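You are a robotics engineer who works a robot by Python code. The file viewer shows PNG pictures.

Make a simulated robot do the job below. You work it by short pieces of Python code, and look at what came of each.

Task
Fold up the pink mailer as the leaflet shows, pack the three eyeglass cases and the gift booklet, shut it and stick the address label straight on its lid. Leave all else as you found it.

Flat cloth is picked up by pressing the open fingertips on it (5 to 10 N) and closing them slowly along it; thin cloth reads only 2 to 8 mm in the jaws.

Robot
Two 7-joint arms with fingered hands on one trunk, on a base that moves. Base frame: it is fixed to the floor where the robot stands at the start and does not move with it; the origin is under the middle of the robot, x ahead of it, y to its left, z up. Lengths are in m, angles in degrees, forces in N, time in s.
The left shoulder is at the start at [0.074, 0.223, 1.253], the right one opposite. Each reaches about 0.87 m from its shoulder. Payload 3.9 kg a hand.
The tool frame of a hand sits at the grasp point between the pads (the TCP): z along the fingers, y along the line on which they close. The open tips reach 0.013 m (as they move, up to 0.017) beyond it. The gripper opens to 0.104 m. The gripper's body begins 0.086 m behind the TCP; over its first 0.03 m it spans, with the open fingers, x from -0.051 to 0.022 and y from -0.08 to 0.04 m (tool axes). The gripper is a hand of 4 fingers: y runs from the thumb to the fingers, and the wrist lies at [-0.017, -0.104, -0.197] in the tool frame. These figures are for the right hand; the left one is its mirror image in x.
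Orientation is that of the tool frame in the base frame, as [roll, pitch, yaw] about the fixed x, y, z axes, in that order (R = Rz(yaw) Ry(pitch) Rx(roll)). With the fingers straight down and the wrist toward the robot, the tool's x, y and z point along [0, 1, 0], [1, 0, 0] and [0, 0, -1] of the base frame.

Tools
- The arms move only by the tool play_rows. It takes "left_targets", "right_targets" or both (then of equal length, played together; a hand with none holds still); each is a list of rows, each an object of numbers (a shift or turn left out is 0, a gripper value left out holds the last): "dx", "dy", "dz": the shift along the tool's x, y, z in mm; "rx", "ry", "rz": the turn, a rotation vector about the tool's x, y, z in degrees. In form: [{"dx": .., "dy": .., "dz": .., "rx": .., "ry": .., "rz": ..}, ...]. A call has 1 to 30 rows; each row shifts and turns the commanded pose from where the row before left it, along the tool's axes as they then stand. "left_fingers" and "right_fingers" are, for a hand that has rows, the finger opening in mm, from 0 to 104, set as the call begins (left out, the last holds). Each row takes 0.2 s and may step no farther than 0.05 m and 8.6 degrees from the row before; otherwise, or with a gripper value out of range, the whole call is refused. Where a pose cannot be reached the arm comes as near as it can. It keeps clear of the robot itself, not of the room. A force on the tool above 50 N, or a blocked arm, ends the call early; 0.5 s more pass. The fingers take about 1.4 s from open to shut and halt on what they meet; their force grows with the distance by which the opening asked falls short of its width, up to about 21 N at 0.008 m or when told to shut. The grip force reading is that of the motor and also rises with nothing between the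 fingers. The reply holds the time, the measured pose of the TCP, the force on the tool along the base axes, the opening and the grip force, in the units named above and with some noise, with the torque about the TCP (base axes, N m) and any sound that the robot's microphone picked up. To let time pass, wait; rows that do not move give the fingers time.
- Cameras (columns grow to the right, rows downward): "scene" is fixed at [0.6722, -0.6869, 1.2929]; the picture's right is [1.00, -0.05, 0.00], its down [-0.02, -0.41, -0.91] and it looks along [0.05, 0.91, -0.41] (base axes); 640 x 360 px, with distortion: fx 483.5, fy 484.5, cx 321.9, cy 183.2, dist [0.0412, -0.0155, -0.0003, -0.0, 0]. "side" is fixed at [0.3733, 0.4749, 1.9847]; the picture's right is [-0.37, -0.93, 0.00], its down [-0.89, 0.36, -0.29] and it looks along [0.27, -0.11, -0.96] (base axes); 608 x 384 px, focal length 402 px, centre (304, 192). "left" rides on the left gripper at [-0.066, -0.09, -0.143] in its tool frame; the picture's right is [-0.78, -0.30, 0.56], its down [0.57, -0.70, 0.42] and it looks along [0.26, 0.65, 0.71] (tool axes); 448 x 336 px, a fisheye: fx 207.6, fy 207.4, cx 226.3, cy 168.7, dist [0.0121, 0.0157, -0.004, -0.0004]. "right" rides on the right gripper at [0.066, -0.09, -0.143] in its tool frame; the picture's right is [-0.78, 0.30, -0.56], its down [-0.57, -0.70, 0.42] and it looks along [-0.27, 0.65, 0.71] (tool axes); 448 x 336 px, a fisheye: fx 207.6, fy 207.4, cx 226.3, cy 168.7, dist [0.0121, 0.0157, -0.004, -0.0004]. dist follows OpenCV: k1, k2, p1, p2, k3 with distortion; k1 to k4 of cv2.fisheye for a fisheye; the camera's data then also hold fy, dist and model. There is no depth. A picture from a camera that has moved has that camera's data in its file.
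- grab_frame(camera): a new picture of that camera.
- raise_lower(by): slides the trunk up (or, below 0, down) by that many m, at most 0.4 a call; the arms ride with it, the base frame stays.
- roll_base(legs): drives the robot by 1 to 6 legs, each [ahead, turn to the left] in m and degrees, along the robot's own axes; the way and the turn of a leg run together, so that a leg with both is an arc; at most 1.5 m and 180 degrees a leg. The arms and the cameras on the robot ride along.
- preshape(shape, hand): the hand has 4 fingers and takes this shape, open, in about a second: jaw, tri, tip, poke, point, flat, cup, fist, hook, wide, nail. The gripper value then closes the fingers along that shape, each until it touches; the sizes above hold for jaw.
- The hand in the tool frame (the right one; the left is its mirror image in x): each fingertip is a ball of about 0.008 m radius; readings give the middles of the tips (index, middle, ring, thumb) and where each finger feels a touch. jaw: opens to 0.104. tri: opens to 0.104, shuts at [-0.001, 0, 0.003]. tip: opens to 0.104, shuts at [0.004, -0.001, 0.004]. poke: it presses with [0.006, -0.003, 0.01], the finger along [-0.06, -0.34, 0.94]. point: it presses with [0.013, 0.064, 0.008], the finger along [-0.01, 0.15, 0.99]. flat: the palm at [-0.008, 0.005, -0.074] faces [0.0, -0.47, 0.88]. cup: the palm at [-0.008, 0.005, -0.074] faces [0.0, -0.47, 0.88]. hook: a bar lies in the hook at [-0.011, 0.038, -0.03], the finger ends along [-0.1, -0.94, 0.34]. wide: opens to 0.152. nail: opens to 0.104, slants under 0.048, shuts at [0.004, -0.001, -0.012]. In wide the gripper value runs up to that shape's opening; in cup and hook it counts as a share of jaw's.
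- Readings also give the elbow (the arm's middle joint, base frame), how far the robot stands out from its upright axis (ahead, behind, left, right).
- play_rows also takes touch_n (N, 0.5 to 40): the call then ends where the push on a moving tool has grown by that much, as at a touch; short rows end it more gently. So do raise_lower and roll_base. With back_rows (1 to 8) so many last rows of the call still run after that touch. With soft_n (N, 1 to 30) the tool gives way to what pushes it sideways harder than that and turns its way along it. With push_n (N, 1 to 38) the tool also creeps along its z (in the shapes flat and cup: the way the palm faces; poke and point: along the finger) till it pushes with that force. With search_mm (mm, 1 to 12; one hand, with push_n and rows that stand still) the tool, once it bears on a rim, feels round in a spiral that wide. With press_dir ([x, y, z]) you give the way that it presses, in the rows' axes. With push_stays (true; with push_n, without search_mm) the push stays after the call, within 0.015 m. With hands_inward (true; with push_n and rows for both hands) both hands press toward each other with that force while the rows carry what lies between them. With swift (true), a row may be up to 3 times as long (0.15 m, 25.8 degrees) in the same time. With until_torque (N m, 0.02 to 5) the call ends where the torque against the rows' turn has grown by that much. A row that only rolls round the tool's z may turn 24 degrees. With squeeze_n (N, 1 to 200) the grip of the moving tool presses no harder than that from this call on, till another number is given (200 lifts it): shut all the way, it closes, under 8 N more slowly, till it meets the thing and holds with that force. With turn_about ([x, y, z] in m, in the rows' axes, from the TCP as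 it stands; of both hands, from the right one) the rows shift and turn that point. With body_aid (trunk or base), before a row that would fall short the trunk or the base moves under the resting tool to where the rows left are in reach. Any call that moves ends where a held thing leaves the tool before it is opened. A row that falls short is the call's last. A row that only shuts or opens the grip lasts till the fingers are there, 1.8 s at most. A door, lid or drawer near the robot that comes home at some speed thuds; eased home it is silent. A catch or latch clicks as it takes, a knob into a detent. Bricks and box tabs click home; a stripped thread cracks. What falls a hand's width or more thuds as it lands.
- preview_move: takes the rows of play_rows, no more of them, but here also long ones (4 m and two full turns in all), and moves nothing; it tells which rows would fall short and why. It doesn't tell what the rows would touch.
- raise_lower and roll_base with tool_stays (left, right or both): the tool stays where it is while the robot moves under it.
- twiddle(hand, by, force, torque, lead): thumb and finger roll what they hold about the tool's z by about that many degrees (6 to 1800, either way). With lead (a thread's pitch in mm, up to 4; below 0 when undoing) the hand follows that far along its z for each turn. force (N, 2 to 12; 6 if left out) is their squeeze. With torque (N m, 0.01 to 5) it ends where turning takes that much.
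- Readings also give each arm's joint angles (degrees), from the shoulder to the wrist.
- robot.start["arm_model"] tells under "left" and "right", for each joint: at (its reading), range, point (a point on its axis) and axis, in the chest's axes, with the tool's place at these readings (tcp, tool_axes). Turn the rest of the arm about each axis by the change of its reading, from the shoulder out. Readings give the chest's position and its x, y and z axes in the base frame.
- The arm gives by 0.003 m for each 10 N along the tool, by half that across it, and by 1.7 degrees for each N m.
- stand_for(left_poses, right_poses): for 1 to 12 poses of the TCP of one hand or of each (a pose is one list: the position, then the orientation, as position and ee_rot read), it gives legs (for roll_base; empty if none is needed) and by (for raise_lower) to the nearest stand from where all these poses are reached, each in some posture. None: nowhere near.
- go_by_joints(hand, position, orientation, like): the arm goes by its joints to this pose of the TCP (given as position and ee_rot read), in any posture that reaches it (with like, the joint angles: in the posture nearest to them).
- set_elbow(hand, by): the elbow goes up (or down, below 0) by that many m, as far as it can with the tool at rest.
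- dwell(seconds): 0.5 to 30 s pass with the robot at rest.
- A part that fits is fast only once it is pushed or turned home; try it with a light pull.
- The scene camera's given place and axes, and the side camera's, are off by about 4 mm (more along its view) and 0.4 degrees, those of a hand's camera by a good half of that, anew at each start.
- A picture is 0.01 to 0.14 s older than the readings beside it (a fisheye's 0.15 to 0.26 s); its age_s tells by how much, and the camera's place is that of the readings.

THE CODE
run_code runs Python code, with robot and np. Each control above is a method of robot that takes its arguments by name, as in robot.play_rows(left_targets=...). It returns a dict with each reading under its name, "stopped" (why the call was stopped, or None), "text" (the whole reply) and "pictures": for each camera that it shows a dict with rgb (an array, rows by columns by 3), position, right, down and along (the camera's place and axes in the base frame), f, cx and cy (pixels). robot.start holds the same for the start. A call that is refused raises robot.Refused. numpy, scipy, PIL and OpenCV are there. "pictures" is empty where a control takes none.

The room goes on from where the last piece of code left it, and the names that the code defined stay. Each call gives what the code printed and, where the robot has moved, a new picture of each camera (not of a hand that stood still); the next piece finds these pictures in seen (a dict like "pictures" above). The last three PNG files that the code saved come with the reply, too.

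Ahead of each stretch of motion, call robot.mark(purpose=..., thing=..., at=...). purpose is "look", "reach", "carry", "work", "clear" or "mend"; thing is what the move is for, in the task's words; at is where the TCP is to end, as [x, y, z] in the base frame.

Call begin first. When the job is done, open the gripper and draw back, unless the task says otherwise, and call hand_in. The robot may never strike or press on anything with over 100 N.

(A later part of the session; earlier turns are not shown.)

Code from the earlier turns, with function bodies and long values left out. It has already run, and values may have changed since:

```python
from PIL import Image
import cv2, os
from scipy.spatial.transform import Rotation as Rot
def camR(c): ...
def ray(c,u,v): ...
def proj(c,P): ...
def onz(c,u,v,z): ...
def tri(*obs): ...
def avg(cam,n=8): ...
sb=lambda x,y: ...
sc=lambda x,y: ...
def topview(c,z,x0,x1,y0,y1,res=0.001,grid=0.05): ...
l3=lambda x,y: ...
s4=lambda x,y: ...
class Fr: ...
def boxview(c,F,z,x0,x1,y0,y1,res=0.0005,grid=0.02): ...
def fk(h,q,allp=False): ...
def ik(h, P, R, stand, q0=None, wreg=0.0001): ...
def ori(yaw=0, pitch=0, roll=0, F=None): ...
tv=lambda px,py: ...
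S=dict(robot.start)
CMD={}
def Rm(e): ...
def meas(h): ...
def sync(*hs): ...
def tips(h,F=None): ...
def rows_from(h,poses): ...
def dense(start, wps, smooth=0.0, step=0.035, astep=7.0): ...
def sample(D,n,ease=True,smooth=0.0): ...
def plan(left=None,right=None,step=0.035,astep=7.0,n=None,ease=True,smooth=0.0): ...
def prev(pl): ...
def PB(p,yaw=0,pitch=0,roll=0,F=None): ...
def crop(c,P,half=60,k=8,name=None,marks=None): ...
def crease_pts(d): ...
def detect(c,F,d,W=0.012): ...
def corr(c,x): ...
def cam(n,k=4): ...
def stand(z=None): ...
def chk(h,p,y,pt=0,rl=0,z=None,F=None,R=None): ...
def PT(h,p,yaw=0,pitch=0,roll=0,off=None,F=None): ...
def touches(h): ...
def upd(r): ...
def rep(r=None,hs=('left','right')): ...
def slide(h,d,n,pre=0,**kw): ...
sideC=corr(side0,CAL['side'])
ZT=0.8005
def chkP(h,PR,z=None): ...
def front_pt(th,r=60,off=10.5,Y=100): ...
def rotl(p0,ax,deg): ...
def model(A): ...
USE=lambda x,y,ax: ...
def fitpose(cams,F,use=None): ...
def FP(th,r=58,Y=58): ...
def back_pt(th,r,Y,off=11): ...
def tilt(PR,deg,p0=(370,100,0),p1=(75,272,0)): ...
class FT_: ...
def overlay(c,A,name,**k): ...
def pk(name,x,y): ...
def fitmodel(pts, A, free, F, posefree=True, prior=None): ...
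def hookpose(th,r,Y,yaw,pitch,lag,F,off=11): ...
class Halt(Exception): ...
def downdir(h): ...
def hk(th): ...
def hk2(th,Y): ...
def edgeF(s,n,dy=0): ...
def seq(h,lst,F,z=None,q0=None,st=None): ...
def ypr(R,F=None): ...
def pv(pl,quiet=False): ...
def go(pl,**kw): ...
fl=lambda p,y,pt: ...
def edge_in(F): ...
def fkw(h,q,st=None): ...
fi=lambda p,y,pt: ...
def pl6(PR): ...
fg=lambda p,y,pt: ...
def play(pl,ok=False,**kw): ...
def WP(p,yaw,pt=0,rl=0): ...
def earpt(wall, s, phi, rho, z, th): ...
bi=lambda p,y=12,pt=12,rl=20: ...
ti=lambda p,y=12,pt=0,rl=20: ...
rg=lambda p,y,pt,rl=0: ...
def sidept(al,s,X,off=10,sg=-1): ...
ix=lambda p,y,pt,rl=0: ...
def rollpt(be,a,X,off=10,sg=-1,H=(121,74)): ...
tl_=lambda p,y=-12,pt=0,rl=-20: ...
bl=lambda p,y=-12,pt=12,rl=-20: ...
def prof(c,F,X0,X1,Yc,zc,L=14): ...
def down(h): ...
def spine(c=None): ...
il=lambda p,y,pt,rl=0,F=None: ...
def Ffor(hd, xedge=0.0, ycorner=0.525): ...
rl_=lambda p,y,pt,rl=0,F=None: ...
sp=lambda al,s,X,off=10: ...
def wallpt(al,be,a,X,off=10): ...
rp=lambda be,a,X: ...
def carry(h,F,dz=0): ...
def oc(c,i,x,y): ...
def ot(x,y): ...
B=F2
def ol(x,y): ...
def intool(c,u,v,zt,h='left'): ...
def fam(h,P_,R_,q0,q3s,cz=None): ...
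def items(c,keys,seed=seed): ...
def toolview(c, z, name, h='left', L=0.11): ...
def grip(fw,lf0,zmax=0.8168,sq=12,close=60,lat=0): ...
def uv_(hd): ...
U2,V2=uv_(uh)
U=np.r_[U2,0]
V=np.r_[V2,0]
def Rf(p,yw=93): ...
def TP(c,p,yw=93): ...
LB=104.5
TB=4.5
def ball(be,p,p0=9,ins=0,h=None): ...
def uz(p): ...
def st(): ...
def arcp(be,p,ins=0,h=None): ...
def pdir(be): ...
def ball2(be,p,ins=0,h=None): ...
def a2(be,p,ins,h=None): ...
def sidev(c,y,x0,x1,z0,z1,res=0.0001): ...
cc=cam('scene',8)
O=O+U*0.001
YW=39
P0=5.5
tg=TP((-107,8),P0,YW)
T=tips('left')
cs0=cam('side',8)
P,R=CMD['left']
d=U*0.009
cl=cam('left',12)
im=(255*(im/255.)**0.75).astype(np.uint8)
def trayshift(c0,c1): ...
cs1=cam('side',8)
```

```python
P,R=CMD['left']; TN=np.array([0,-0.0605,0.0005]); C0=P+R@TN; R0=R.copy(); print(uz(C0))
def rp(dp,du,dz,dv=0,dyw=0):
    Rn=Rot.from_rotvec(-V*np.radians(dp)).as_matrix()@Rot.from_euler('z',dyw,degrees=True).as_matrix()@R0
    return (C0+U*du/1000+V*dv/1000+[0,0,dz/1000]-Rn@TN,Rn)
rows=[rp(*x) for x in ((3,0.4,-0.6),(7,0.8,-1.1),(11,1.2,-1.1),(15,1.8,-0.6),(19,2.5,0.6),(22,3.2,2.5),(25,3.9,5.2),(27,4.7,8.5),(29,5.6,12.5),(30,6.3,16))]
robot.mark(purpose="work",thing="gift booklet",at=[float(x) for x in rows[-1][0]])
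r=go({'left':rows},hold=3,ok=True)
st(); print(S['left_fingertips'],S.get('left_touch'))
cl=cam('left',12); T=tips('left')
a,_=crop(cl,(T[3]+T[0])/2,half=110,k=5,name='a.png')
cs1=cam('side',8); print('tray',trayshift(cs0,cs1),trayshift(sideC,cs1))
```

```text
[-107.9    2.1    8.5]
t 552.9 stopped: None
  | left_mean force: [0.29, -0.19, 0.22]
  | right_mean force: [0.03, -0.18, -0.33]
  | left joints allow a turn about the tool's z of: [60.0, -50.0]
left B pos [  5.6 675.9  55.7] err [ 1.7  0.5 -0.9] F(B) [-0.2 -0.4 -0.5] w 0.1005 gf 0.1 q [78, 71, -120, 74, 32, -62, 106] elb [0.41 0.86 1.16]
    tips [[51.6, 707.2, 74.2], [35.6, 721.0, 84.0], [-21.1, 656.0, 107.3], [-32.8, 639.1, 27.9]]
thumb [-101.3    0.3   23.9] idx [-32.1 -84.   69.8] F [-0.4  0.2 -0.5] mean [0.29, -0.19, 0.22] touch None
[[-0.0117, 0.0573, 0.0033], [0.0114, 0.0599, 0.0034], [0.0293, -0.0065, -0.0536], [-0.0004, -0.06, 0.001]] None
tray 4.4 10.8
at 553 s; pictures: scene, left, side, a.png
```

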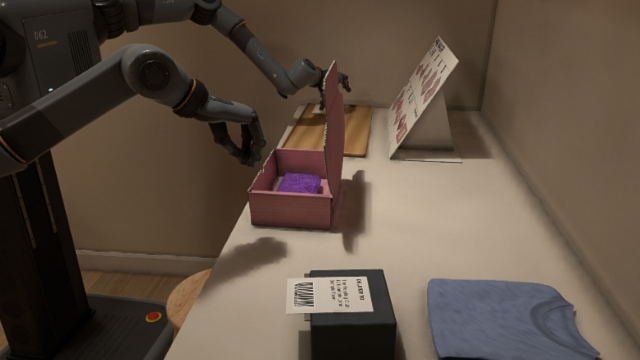

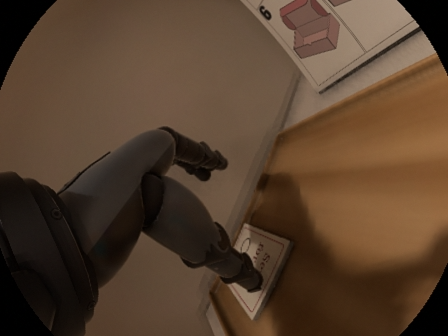

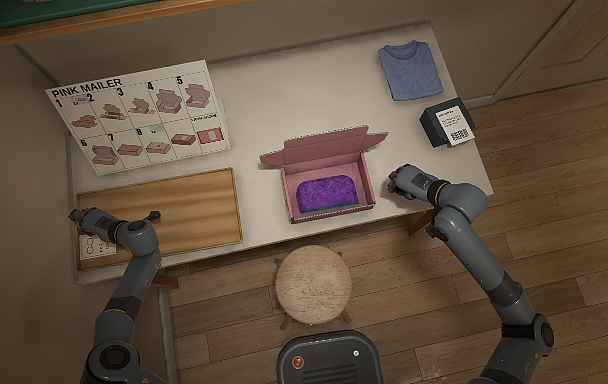

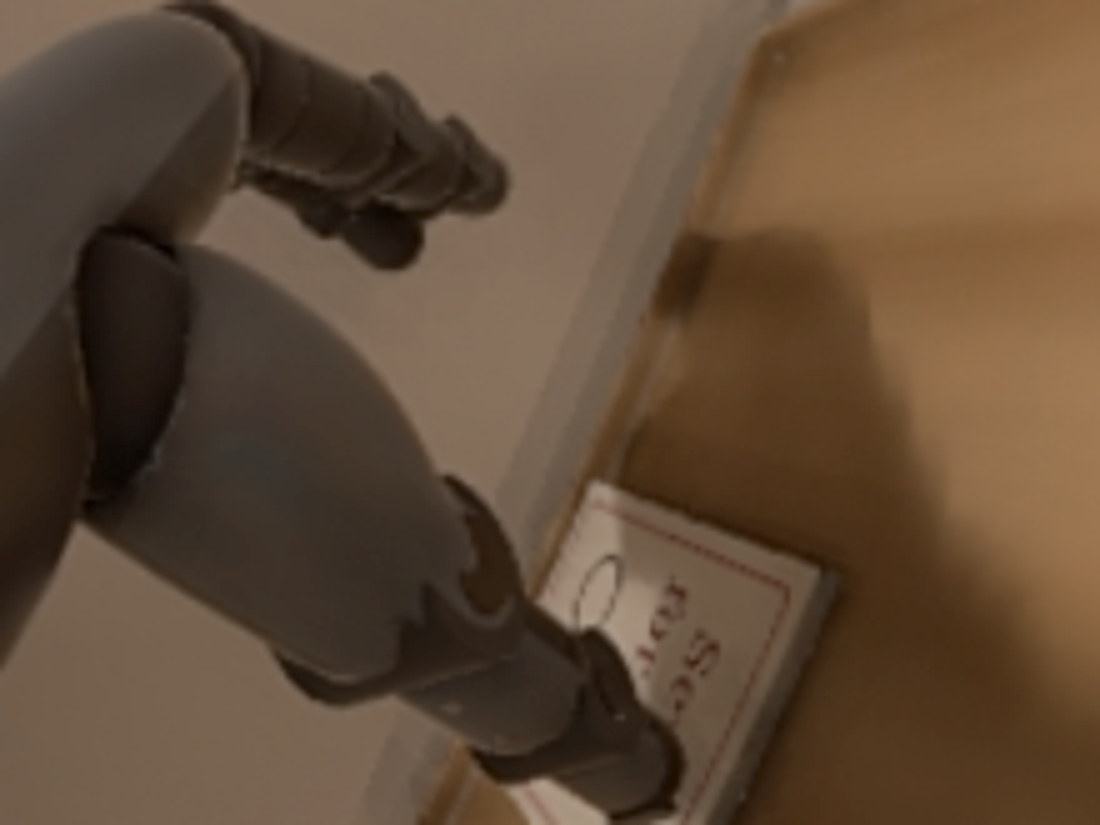

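```python
O=O+U*0.0054
TN=np.array([-0.0011,-0.0322,-0.0128]); YW=34
def Rf(p,yw=34,rl=-6): return Rot.from_rotvec(-V*np.radians(p)).as_matrix()@ori(yw,0,rl)
def TP(c,p,yw=34,rl=-6,v=0):
    R=Rf(p,yw,rl); return (O+U*c[0]/1000+V*v/1000+np.array([0,0,c[1]/1000])-R@TN,R)
tg=TP((-112,8),0)
robot.mark(purpose="mend",thing="gift booklet",at=[float(x) for x in tg[0]])
sync('left')
r=go(plan(left=[TP((-120,42),0)]),show=False)
upd(robot.preshape(shape='nail',hand='left'))
r=go({'left':[TP((-120,z),0) for z in (41,38,33,26,19,14,12)]},lf=46,squeeze_n=10,show=False)
r=play({'left':[CMD['left']]*7},push_n=2.5,press_dir=down('left'),ok=True)
print(S['left_fingertips'],S.get('left_touch')); st(); print([uz(t) for t in tips('left')])
cl=cam('left',12); T=tips('left')
a,_=crop(cl,(T[3]+T[0])/2,half=80,k=7,name='a.png')
```

```text
t 559.1 stopped: None
  | left_mean force: [0.04, 0.01, 0.72]
  | left_touch: [[-0.0058, 0.0262, -0.0035], -, -, [0.0008, -0.0291, -0.0052]]
  | right_mean force: [0.04, -0.22, 0.16]
  | left joints allow a turn about the tool's z of: [20.0, -60.0]
left B pos [-11.6 648.    0.3] err [0. 0. 0.] F(B) [ 0.8 -0.4  1.5] w 0.0464 gf 0.0 q [74, 81, -113, 75, 64, -28, 89] elb [0.38 0.89 1.17]
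    tips [[16.0, 662.4, 13.7], [-24.1, 657.2, 45.6], [-41.3, 669.0, 51.0], [-34.9, 625.3, 13.5]]
    touch(B) left [[10.9, 662.5, 4.3], None, None, [-33.3, 628.6, 5.5]]
[[-0.0104, 0.0297, -0.0125], [0.0104, -0.0027, -0.0467], [0.0301, -0.0067, -0.0542], [-0.0012, -0.0326, -0.013]] [[-0.0058, 0.0262, -0.0035], None, None, [0.0008, -0.0291, -0.0052]]
thumb [-119.7    1.5    8.9] idx [-82.6 -48.8   9.3] F [-0.4 -0.8  1.5] mean [0.04, 0.01, 0.72] touch [[-82.5, -43.8, -0.1], None, None, [-116.8, 0.1, 1.1]]
[array([-82.6, -48.8,   9.3]), array([-88.1,  -8.8,  41.2]), array([-76.5,   8.5,  46.6]), array([-120.1,    1.7,    9.1])]
at 559 s; pictures: scene, left, side, a.png
```

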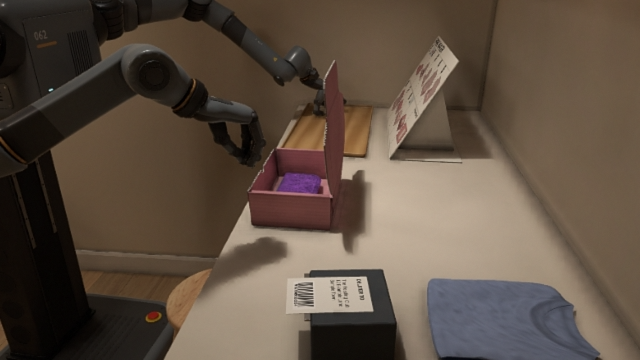

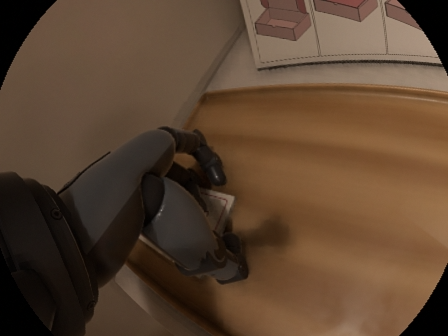

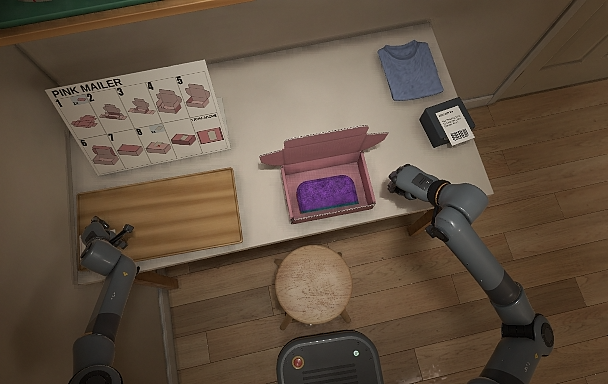

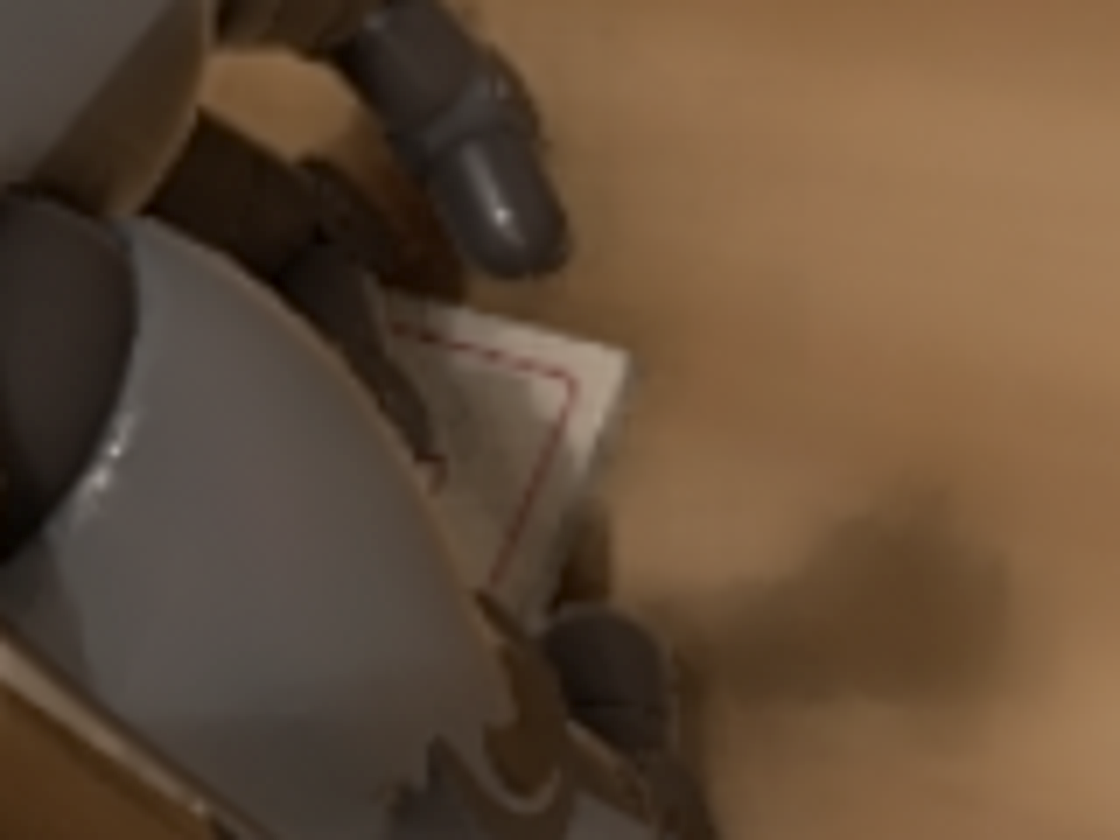

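```python
cs0=cam('side',8)
P,R=CMD['left']; d=U*0.0125
robot.mark(purpose="work",thing="gift booklet",at=[float(x) for x in P+d])
r=play({'left':[(P+d*f,R) for f in (0.15,0.4,0.62,0.8,0.92,1,1,1,1)]},push_n=4,press_dir=down('left'),ok=True)
st(); print(S['left_fingertips'],S.get('left_touch'))
cl=cam('left',12); T=tips('left')
a,_=crop(cl,(T[3]+T[0])/2,half=80,k=7,name='a.png')
cs1=cam('side',8); print('tray',trayshift(cs0,cs1),trayshift(sideC,cs1))
```

```text
t 561.3 stopped: None
  | left_mean force: [-0.69, -3.12, 4.36]
  | left_touch: [[-0.0049, 0.0267, -0.0033], -, -, [0.0041, -0.0263, -0.0039]]
  | right_mean force: [-0.27, 0.14, -0.16]
  | left joints allow a turn about the tool's z of: [20.0, -60.0]
left B pos [-11.5 659.    0.7] err [0. 0. 0.] F(B) [-0.9 -3.3  5.1] w 0.0463 gf 0.1 q [73, 80, -113, 73, 66, -27, 87] elb [0.38 0.89 1.17]
    tips [[16.0, 674.0, 12.4], [-24.3, 668.2, 46.0], [-41.5, 679.9, 51.2], [-34.9, 636.3, 13.8]]
    touch(B) left [[10.7, 674.6, 4.5], None, None, [-33.4, 643.7, 4.2]]
thumb [-108.8    1.5    9.2] idx [-70.9 -48.7   8. ] F [-3.3  0.9  5.1] mean [-0.69, -3.12, 4.36] touch [[-70.4, -43.4, 0.1], None, None, [-101.7, 0.4, -0.2]]
[[-0.0099, 0.0301, -0.0107], [0.0104, -0.0027, -0.0467], [0.0301, -0.0067, -0.0542], [-0.0012, -0.0326, -0.013]] [[-0.0049, 0.0267, -0.0033], None, None, [0.0041, -0.0263, -0.0039]]
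tray 1.2000000000000002 12.0
at 561 s; pictures: scene, left, side, a.png
```

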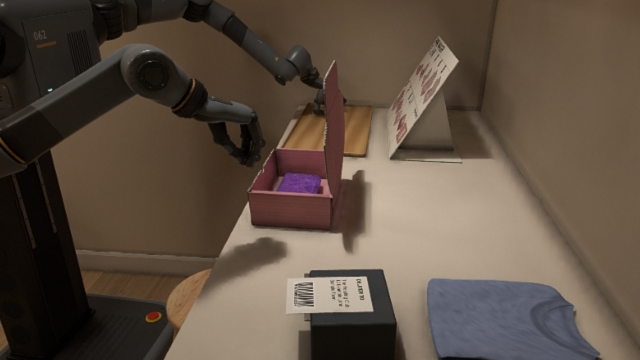

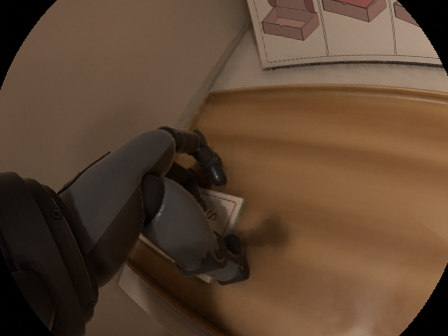

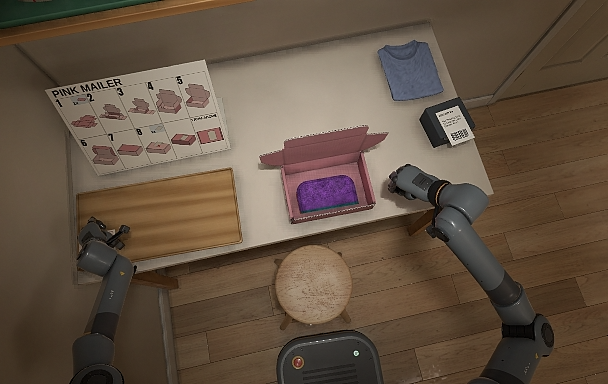

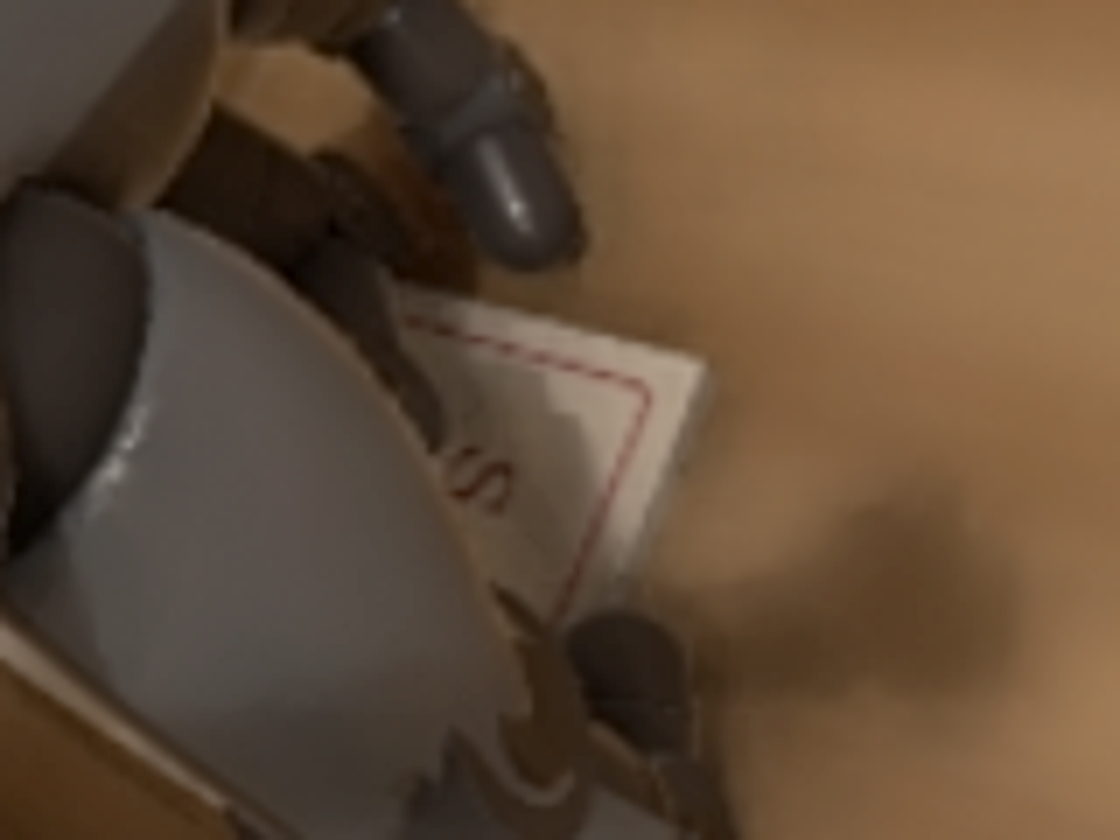

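```python
P,R=CMD['left']; NC=np.array([0.0041,-0.0263,-0.0039]); C0=P+R@NC; R0=R.copy(); print(uz(C0))
def rp(dp,du,dz,dv=0,dyw=0):
    Rn=Rot.from_rotvec(-V*np.radians(dp)).as_matrix()@Rot.from_euler('z',dyw,degrees=True).as_matrix()@R0
    return (C0+U*du/1000+V*dv/1000+[0,0,dz/1000]-Rn@NC,Rn)
rows=[rp(*x) for x in ((3,0.6,0.2),(7,1.2,1.0),(11,1.9,2.3),(15,2.6,4),(19,3.3,6.5),(22,4,9.5),(25,4.8,13),(27,5.6,17))]
robot.mark(purpose="work",thing="gift booklet",at=[float(x) for x in rows[-1][0]])
r=go({'left':rows},hold=3,ok=True)
st(); print(S['left_fingertips'],S.get('left_touch'))
cl=cam('left',12); T=tips('left')
a,_=crop(cl,(T[3]+T[0])/2,half=80,k=7,name='a.png')
cs1=cam('side',8); print('tray',trayshift(cs0,cs1),trayshift(sideC,cs1))
```

```text
[-101.7    0.4   -0.2]
t 563.6 stopped: None
  | left_mean force: [-0.45, -0.3, -0.19]
  | right_mean force: [0.07, 0.7, 0.02]
  | left joints allow a turn about the tool's z of: [100.0, -70.0]
left B pos [-10.7 666.4  22. ] err [ 0.8  1.9 -3.1] F(B) [-0.7 -0.  -0.9] w 0.0455 gf 0.1 q [72, 80, -113, 80, 29, -49, 107] elb [0.38 0.89 1.16]
    tips [[16.4, 673.3, 39.6], [-23.5, 653.9, 66.4], [-40.8, 661.9, 76.4], [-34.0, 640.2, 23.3]]
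thumb [-104.9    0.7   18.8] idx [-71.7 -49.2  35.2] F [-0.   0.7 -0.9] mean [-0.45, -0.3, -0.19] touch None
[[-0.0104, 0.0292, -0.0114], [0.0104, -0.0027, -0.0467], [0.0301, -0.0067, -0.0542], [-0.0012, -0.0326, -0.013]] None
tray 9.200000000000001 20.0
at 564 s; pictures: scene, left, side, a.png
```

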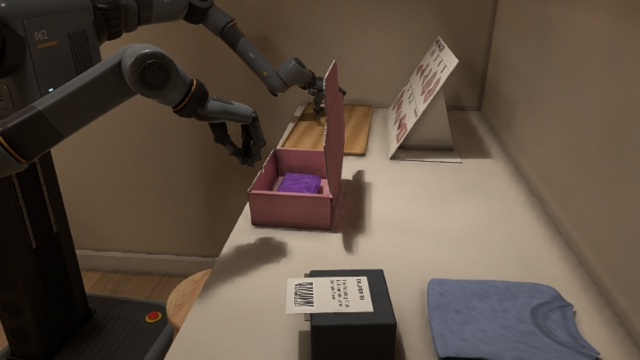

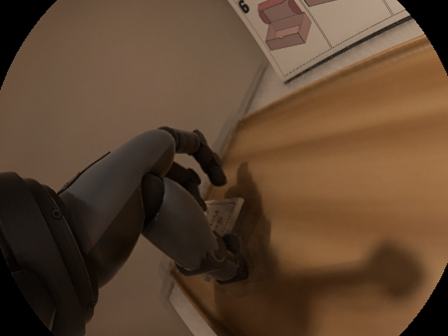

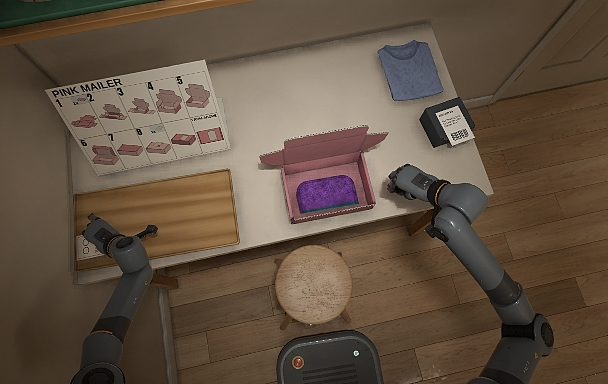

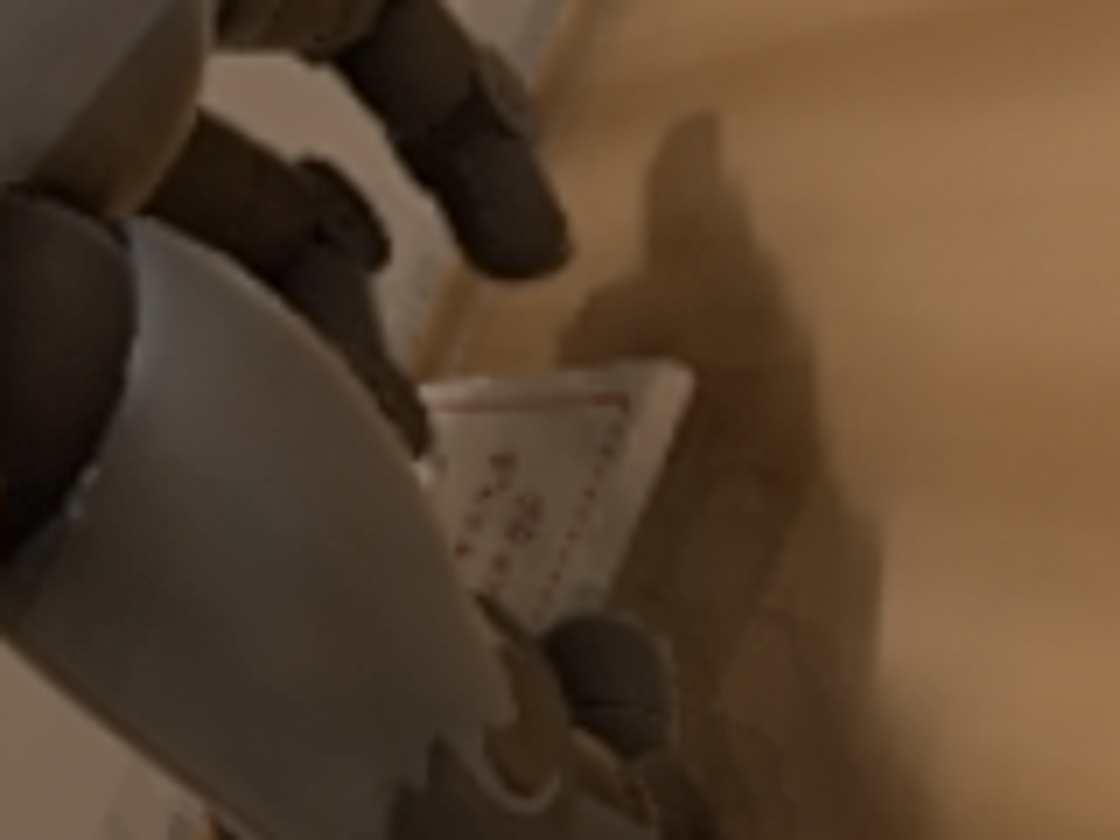

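```python
cl=cam('left',16); cc=cam('scene',12); cs=cam('side',12)
O=O+U*0.0092
def bookpts(be,du=0,v=0):
    b=np.radians(be); ax=-U*np.cos(b)+np.array([0,0,np.sin(b)]); n=U*np.sin(b)+np.array([0,0,np.cos(b)])
    o=O+U*(du-TB*np.sin(b))/1000+V*v/1000
    return np.array([o+ax*s/1000+n*t/1000+V*w/1000 for s in (0,LB) for t in (0,TB) for w in (-36.5,36.5)])
def showb(be,du=0,v=0):
    Pb=bookpts(be,du,v); T=tips('left')
    crop(cl,T[3]+U*0.02,half=60,k=9,name='a.png',marks=Pb); a,_=crop(cc,Pb.mean(0),half=30,k=12,marks=Pb); b,_=crop(cs,Pb.mean(0),half=30,k=12,marks=Pb); Image.fromarray(np.hstack([a,b])).save('b.png')
showb(7.5)
P,R=meas('left'); print(uz(P+R@NC),uz(P+R@TN))
```

```text
[-103.4   -0.4   13.7] [-114.1    0.7   18.8]
at 564 s; pictures: a.png, b.png
```

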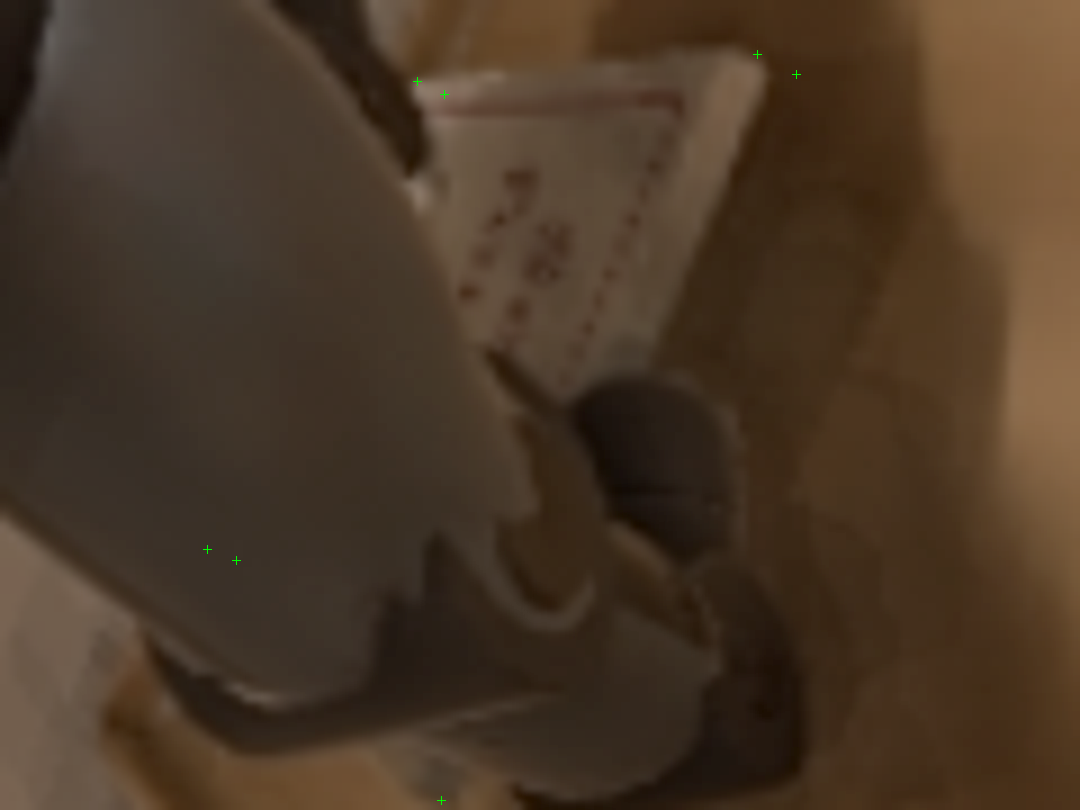

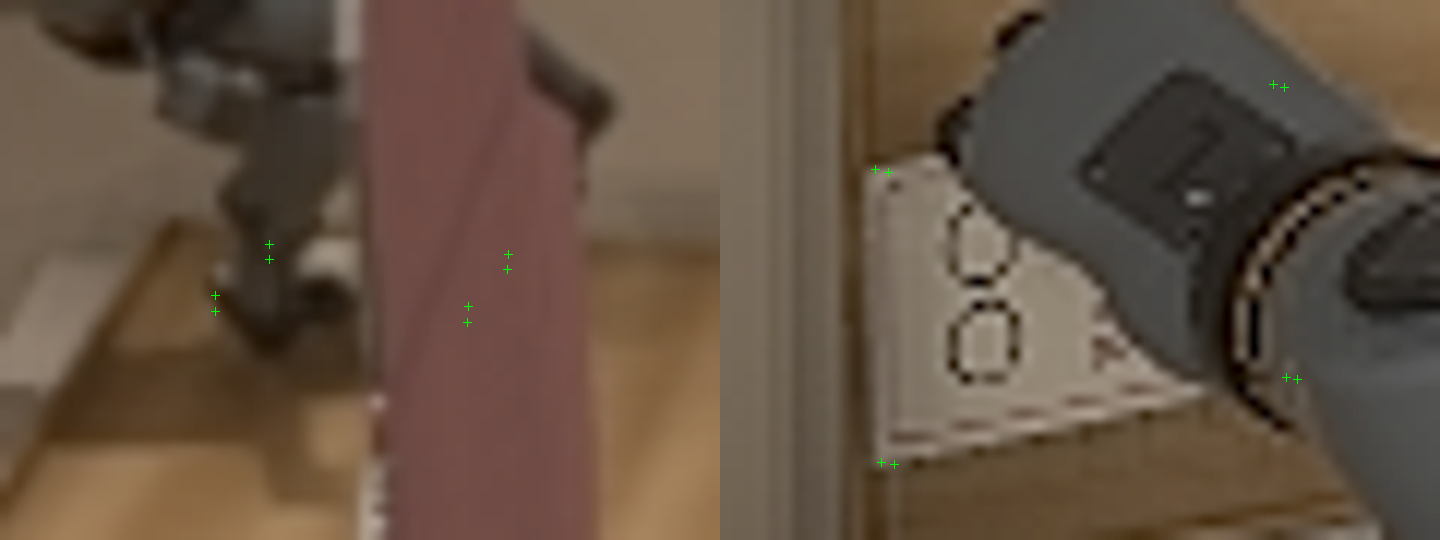

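```python
cs0=cs
P,R=CMD['left']; C1=P+R@NC; R1=R.copy(); m=uz(meas('left')[0]+meas('left')[1]@NC); b0=7.6; r0=103.6
def arcc(be,r): b=np.radians(be); return np.array([-TB*np.sin(b)-r*np.cos(b), r*np.sin(b)])
def rq(be,dp,ins,dyw=0,dv=0):
    d=arcc(be,r0-ins)-arcc(b0,r0)
    Rn=Rot.from_rotvec(-V*np.radians(dp)).as_matrix()@R1@Rot.from_euler('z',-dyw,degrees=True).as_matrix()
    return (C1+U*d[0]/1000+V*dv/1000+[0,0,d[1]/1000]-Rn@NC,Rn)
rows=[rq(*x) for x in ((8.5,0.5,1.2),(10.5,1.5,2.0),(13.5,3,2.7),(17,4.5,3.3),(21,6,3.9),(25,7.5,4.4),(28,8.5,4.8),(30,9,5.0))]
robot.mark(purpose="work",thing="gift booklet",at=[float(x) for x in rows[-1][0]])
r=go({'left':rows},hold=3,ok=True)
st(); print(S['left_fingertips'],S.get('left_touch'))
cl=cam('left',16); cc=cam('scene',12); cs=cam('side',12); ts=trayshift(cs0,cs); print('tray',ts,trayshift(sideC,cs))
showb(31,ts); P,R=meas('left'); print(uz(P+R@NC),uz(P+R@TN))
```

```text
t 565.9 stopped: None
  | left_mean force: [-0.09, 0.2, -0.2]
  | right_mean force: [-0.03, -0.08, -0.09]
  | left joints allow a turn about the tool's z of: [60.0, -80.0]
left B pos [-10.7 680.5  59.6] err [ 0.6  1.2 -3.5] F(B) [-0.3 -1.  -0.2] w 0.0455 gf 0.0 q [75, 81, -115, 82, 24, -56, 105] elb [0.38 0.89 1.17]
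    tips [[16.4, 684.5, 78.0], [-23.6, 661.3, 101.6], [-40.8, 667.7, 112.7], [-34.1, 654.5, 56.7]]
thumb [-99.7   1.   52.4] idx [-69.7 -49.1  73.6] F [-1.   0.3 -0.2] mean [-0.09, 0.2, -0.2] touch None
[[-0.0104, 0.0292, -0.0114], [0.0104, -0.0027, -0.0467], [0.0301, -0.0067, -0.0542], [-0.0012, -0.0326, -0.013]] None
tray 0.0 20.0
[-88.4  -0.2  48.9] [-99.7   1.   52.4]
at 566 s; pictures: scene, left, side, a.png, b.png
```

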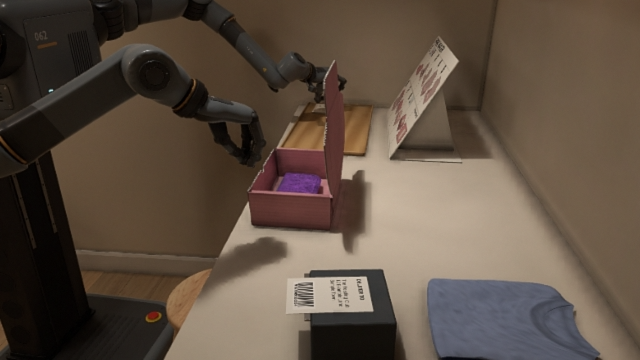

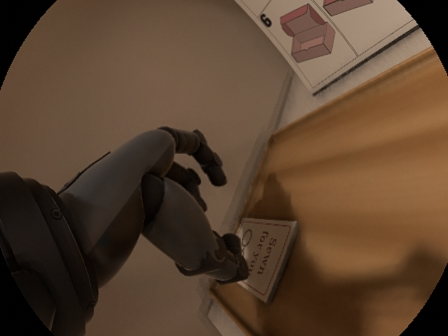

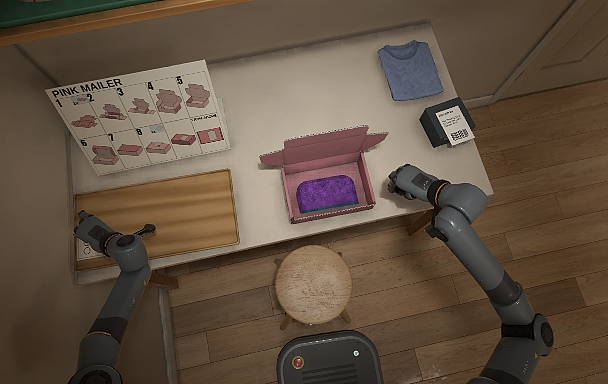

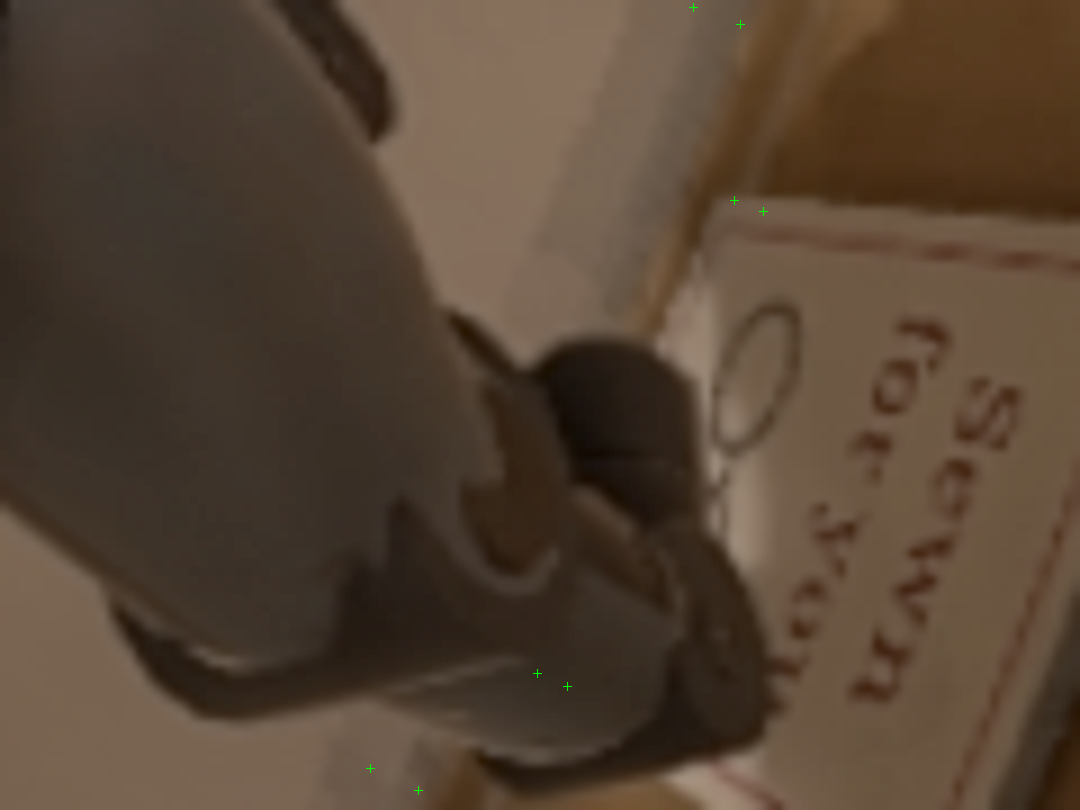

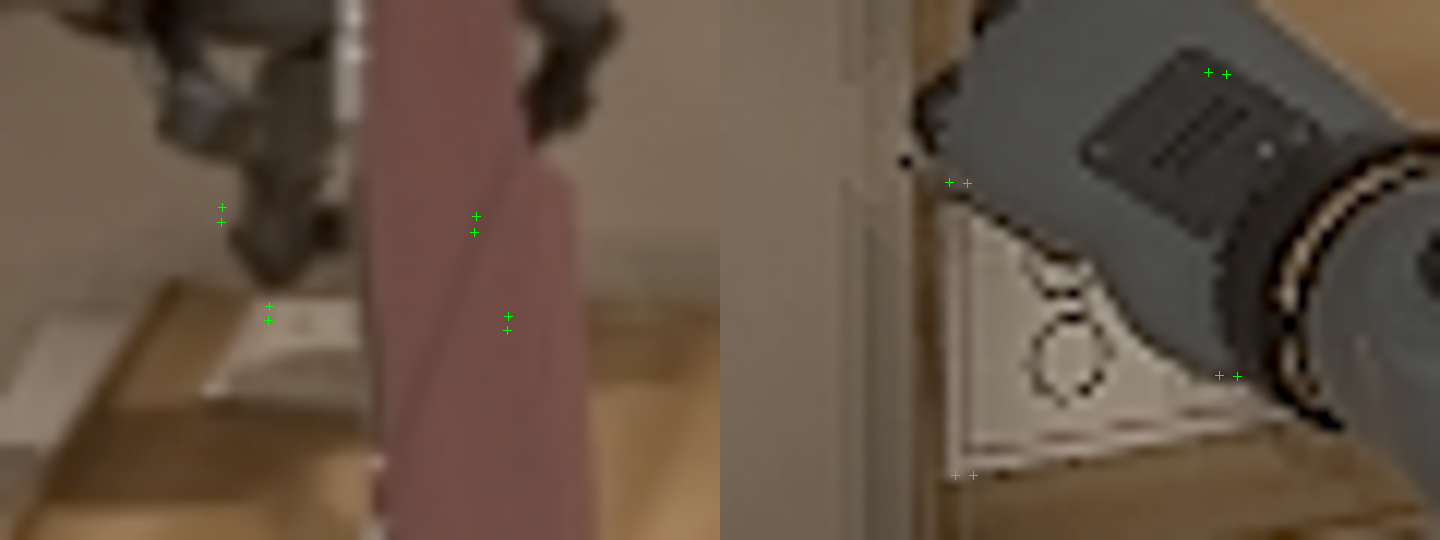

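```python
tg=TP((-100,8),0)
robot.mark(purpose="mend",thing="gift booklet",at=[float(x) for x in tg[0]])
sync('left')
r=go(plan(left=[TP((-118,24),8),TP((-119,10.5),0)]),show=False)
r=play({'left':[CMD['left']]*4},push_n=3.5,press_dir=down('left'),ok=True,show=False); st()
cs0=cam('side',8)
P,R=CMD['left']; d=U*0.024
r=play({'left':[(P+d*f,R) for f in (0.08,0.22,0.38,0.54,0.7,0.84,0.94,1,1,1,1)]},push_n=3.5,press_dir=down('left'),ok=True)
st(); print(S['left_fingertips'],S.get('left_touch'))
cl=cam('left',12); T=tips('left')
a,_=crop(cl,(T[3]+T[0])/2,half=80,k=7,name='a.png')
cs1=cam('side',8); print('tray',trayshift(cs0,cs1),trayshift(sideC,cs1))
```

```text
thumb [-117.8    0.5    7.8] idx [-80.6 -49.3   7.6] F [ 1.7 -0.8  2.5] mean [0.14, 0.13, 1.26] touch [[-79.0, -43.5, -0.3], None, None, [-115.0, -0.3, -0.1]]
t 571.4 stopped: None
  | left_mean force: [-2.48, -8.86, 4.02]
  | left_touch: [-, -, -, [0.0041, -0.0267, -0.0043]]
  | right_mean force: [0.07, 0.0, 0.04]
  | left joints allow a turn about the tool's z of: [10.0, -60.0]
left B pos [ -8.5 674.9   1.6] err [0. 0. 0.] F(B) [ 0.1 -9.   1.5] w 0.048 gf 0.1 q [71, 79, -111, 69, 71, -27, 81] elb [0.38 0.89 1.16]
    tips [[17.2, 690.1, 14.0], [-21.4, 683.9, 46.9], [-38.7, 695.5, 52.2], [-31.8, 651.8, 13.8]]
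    touch(B) left [None, None, None, [-30.6, 659.3, 5.4]]
thumb [-102.2   -1.4   10. ] idx [-64.1 -49.8   9.6] F [-9.  -0.2  1.5] mean [-2.48, -8.86, 4.02] touch [None, None, None, [-95.3, -2.2, 1.0]]
[[-0.0088, 0.0289, -0.0115], [0.0104, -0.0027, -0.0467], [0.0301, -0.0067, -0.0542], [-0.0013, -0.0328, -0.0122]] [None, None, None, [0.0041, -0.0267, -0.0043]]
tray 11.600000000000001 29.8
at 572 s; pictures: scene, left, side, a.png
```

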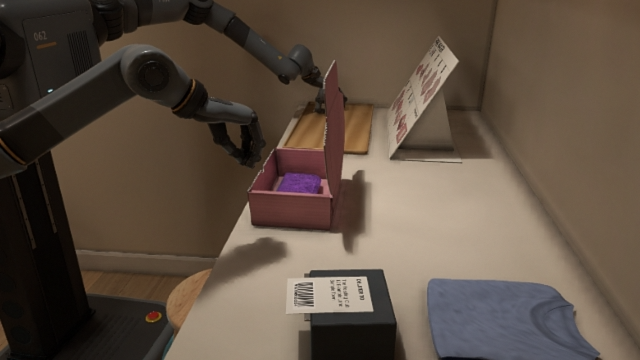

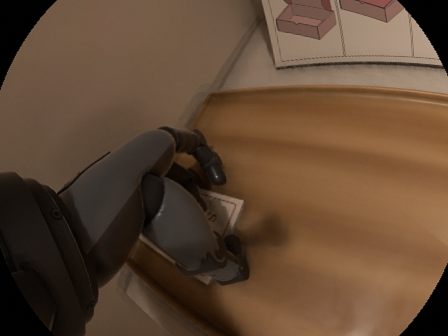

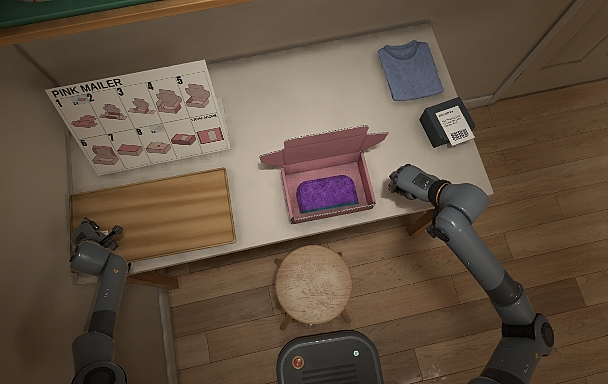

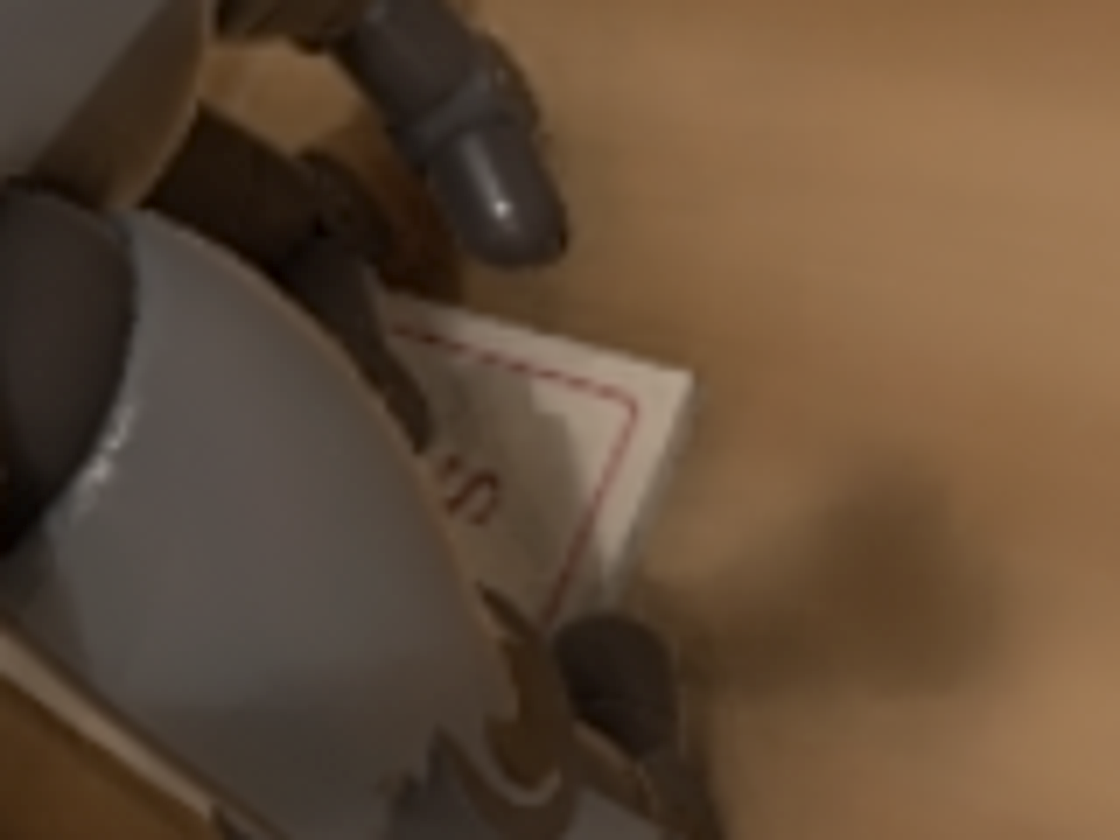

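```python
O=O+U*0.009
R0=Rf(0); Cc=O+U*(-0.0957)+V*(-0.001)+[0,0,-0.0025]
CMD['left']=(Cc-R0@NC,R0)
def rq(be,dp,ins,dyw=0,dv=-1,dn=0,off=None):
    d=arcc(be,LB-ins)+dn*np.array([np.sin(np.radians(be)),np.cos(np.radians(be))])
    Rn=Rot.from_rotvec(-V*np.radians(dp)).as_matrix()@Rot.from_euler('z',dyw,degrees=True).as_matrix()@R0
    return (O+U*d[0]/1000+V*dv/1000+[0,0,d[1]/1000]-Rn@(NC if off is None else off),Rn)
seq('left',[rq(27,33,4.5),rq(45,52,3),rq(58,68,3),rq(58,50,20,25),rq(58,35,20,50)],B,q0=S['left_joint angles'])
rows=[rq(*x) for x in ((-0.5,2,8),(0.8,5,7.3),(2.5,9,6.7),(5,13,6.2),(8.5,17,5.8),(12.5,21,5.4),(17,25,5.1),(21.5,29,4.8),(25,32,4.6),(27,33.5,4.5))]
robot.mark(purpose="work",thing="gift booklet",at=[float(x) for x in rows[-1][0]])
r=go({'left':rows},hold=2,ok=True)
st(); print(S['left_fingertips'],S.get('left_touch'))
cl=cam('left',16); cc=cam('scene',12); cs=cam('side',12)
showb(27); P,R=meas('left'); print(uz(P+R@NC),uz(P+R@TN), np.degrees(Rot.from_matrix(R@CMD['left'][1].T).as_rotvec())@np.array([U,V,[0,0,1]]).T)
```

```text
l [-10. 687.  55.] q [  73.   81. -113.   80.   26.  -52.  104.] 0.0 0.0 elb [0.38 0.89 1.17]
l [-10. 701.  86.] q [  73.   78. -117.   78.   14.  -65.  105.] 0.0 0.0 elb [0.39 0.88 1.16]
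l [-10. 715. 104.] q [  72.   73. -121.   72.    6.  -74.  106.] 0.0 0.0 elb [0.4  0.87 1.14]
l [-18. 732.  92.] q [  68.   72. -112.   69.   19.  -76.  123.] 0.0 0.0 elb [0.4  0.87 1.13]
l [-29. 739.  88.] q [  67.   70. -102.   64.   37.  -81.  133.] 0.0 0.0 elb [0.41 0.86 1.13]
t 574.4 stopped: None
  | left_mean force: [0.02, -0.04, -0.09]
  | right_mean force: [0.02, -0.02, -0.15]
  | left joints allow a turn about the tool's z of: [50.0, -70.0]
left B pos [ -8.7 687.2  58.5] err [1.2 0.1 3. ] F(B) [ 0.3 -0.3 -0.6] w 0.0462 gf 0.0 q [74, 82, -114, 81, 26, -53, 104] elb [0.38 0.89 1.17]
    tips [[17.0, 692.8, 77.3], [-21.8, 669.7, 101.1], [-39.1, 676.5, 111.9], [-31.7, 660.9, 56.9]]
thumb [-102.2   -1.    52.2] idx [-70.3 -49.5  72.9] F [-0.3 -0.3 -0.6] mean [0.02, -0.04, -0.09] touch None
[[-0.0088, 0.0289, -0.0115], [0.0104, -0.0027, -0.0467], [0.0301, -0.0067, -0.0542], [-0.0015, -0.0323, -0.0133]] None
[-91.   -2.2  48.3] [-102.2   -1.    52.2] [-0.2238  0.0419 -0.135 ]
at 574 s; pictures: scene, left, side, a.png, b.png
```

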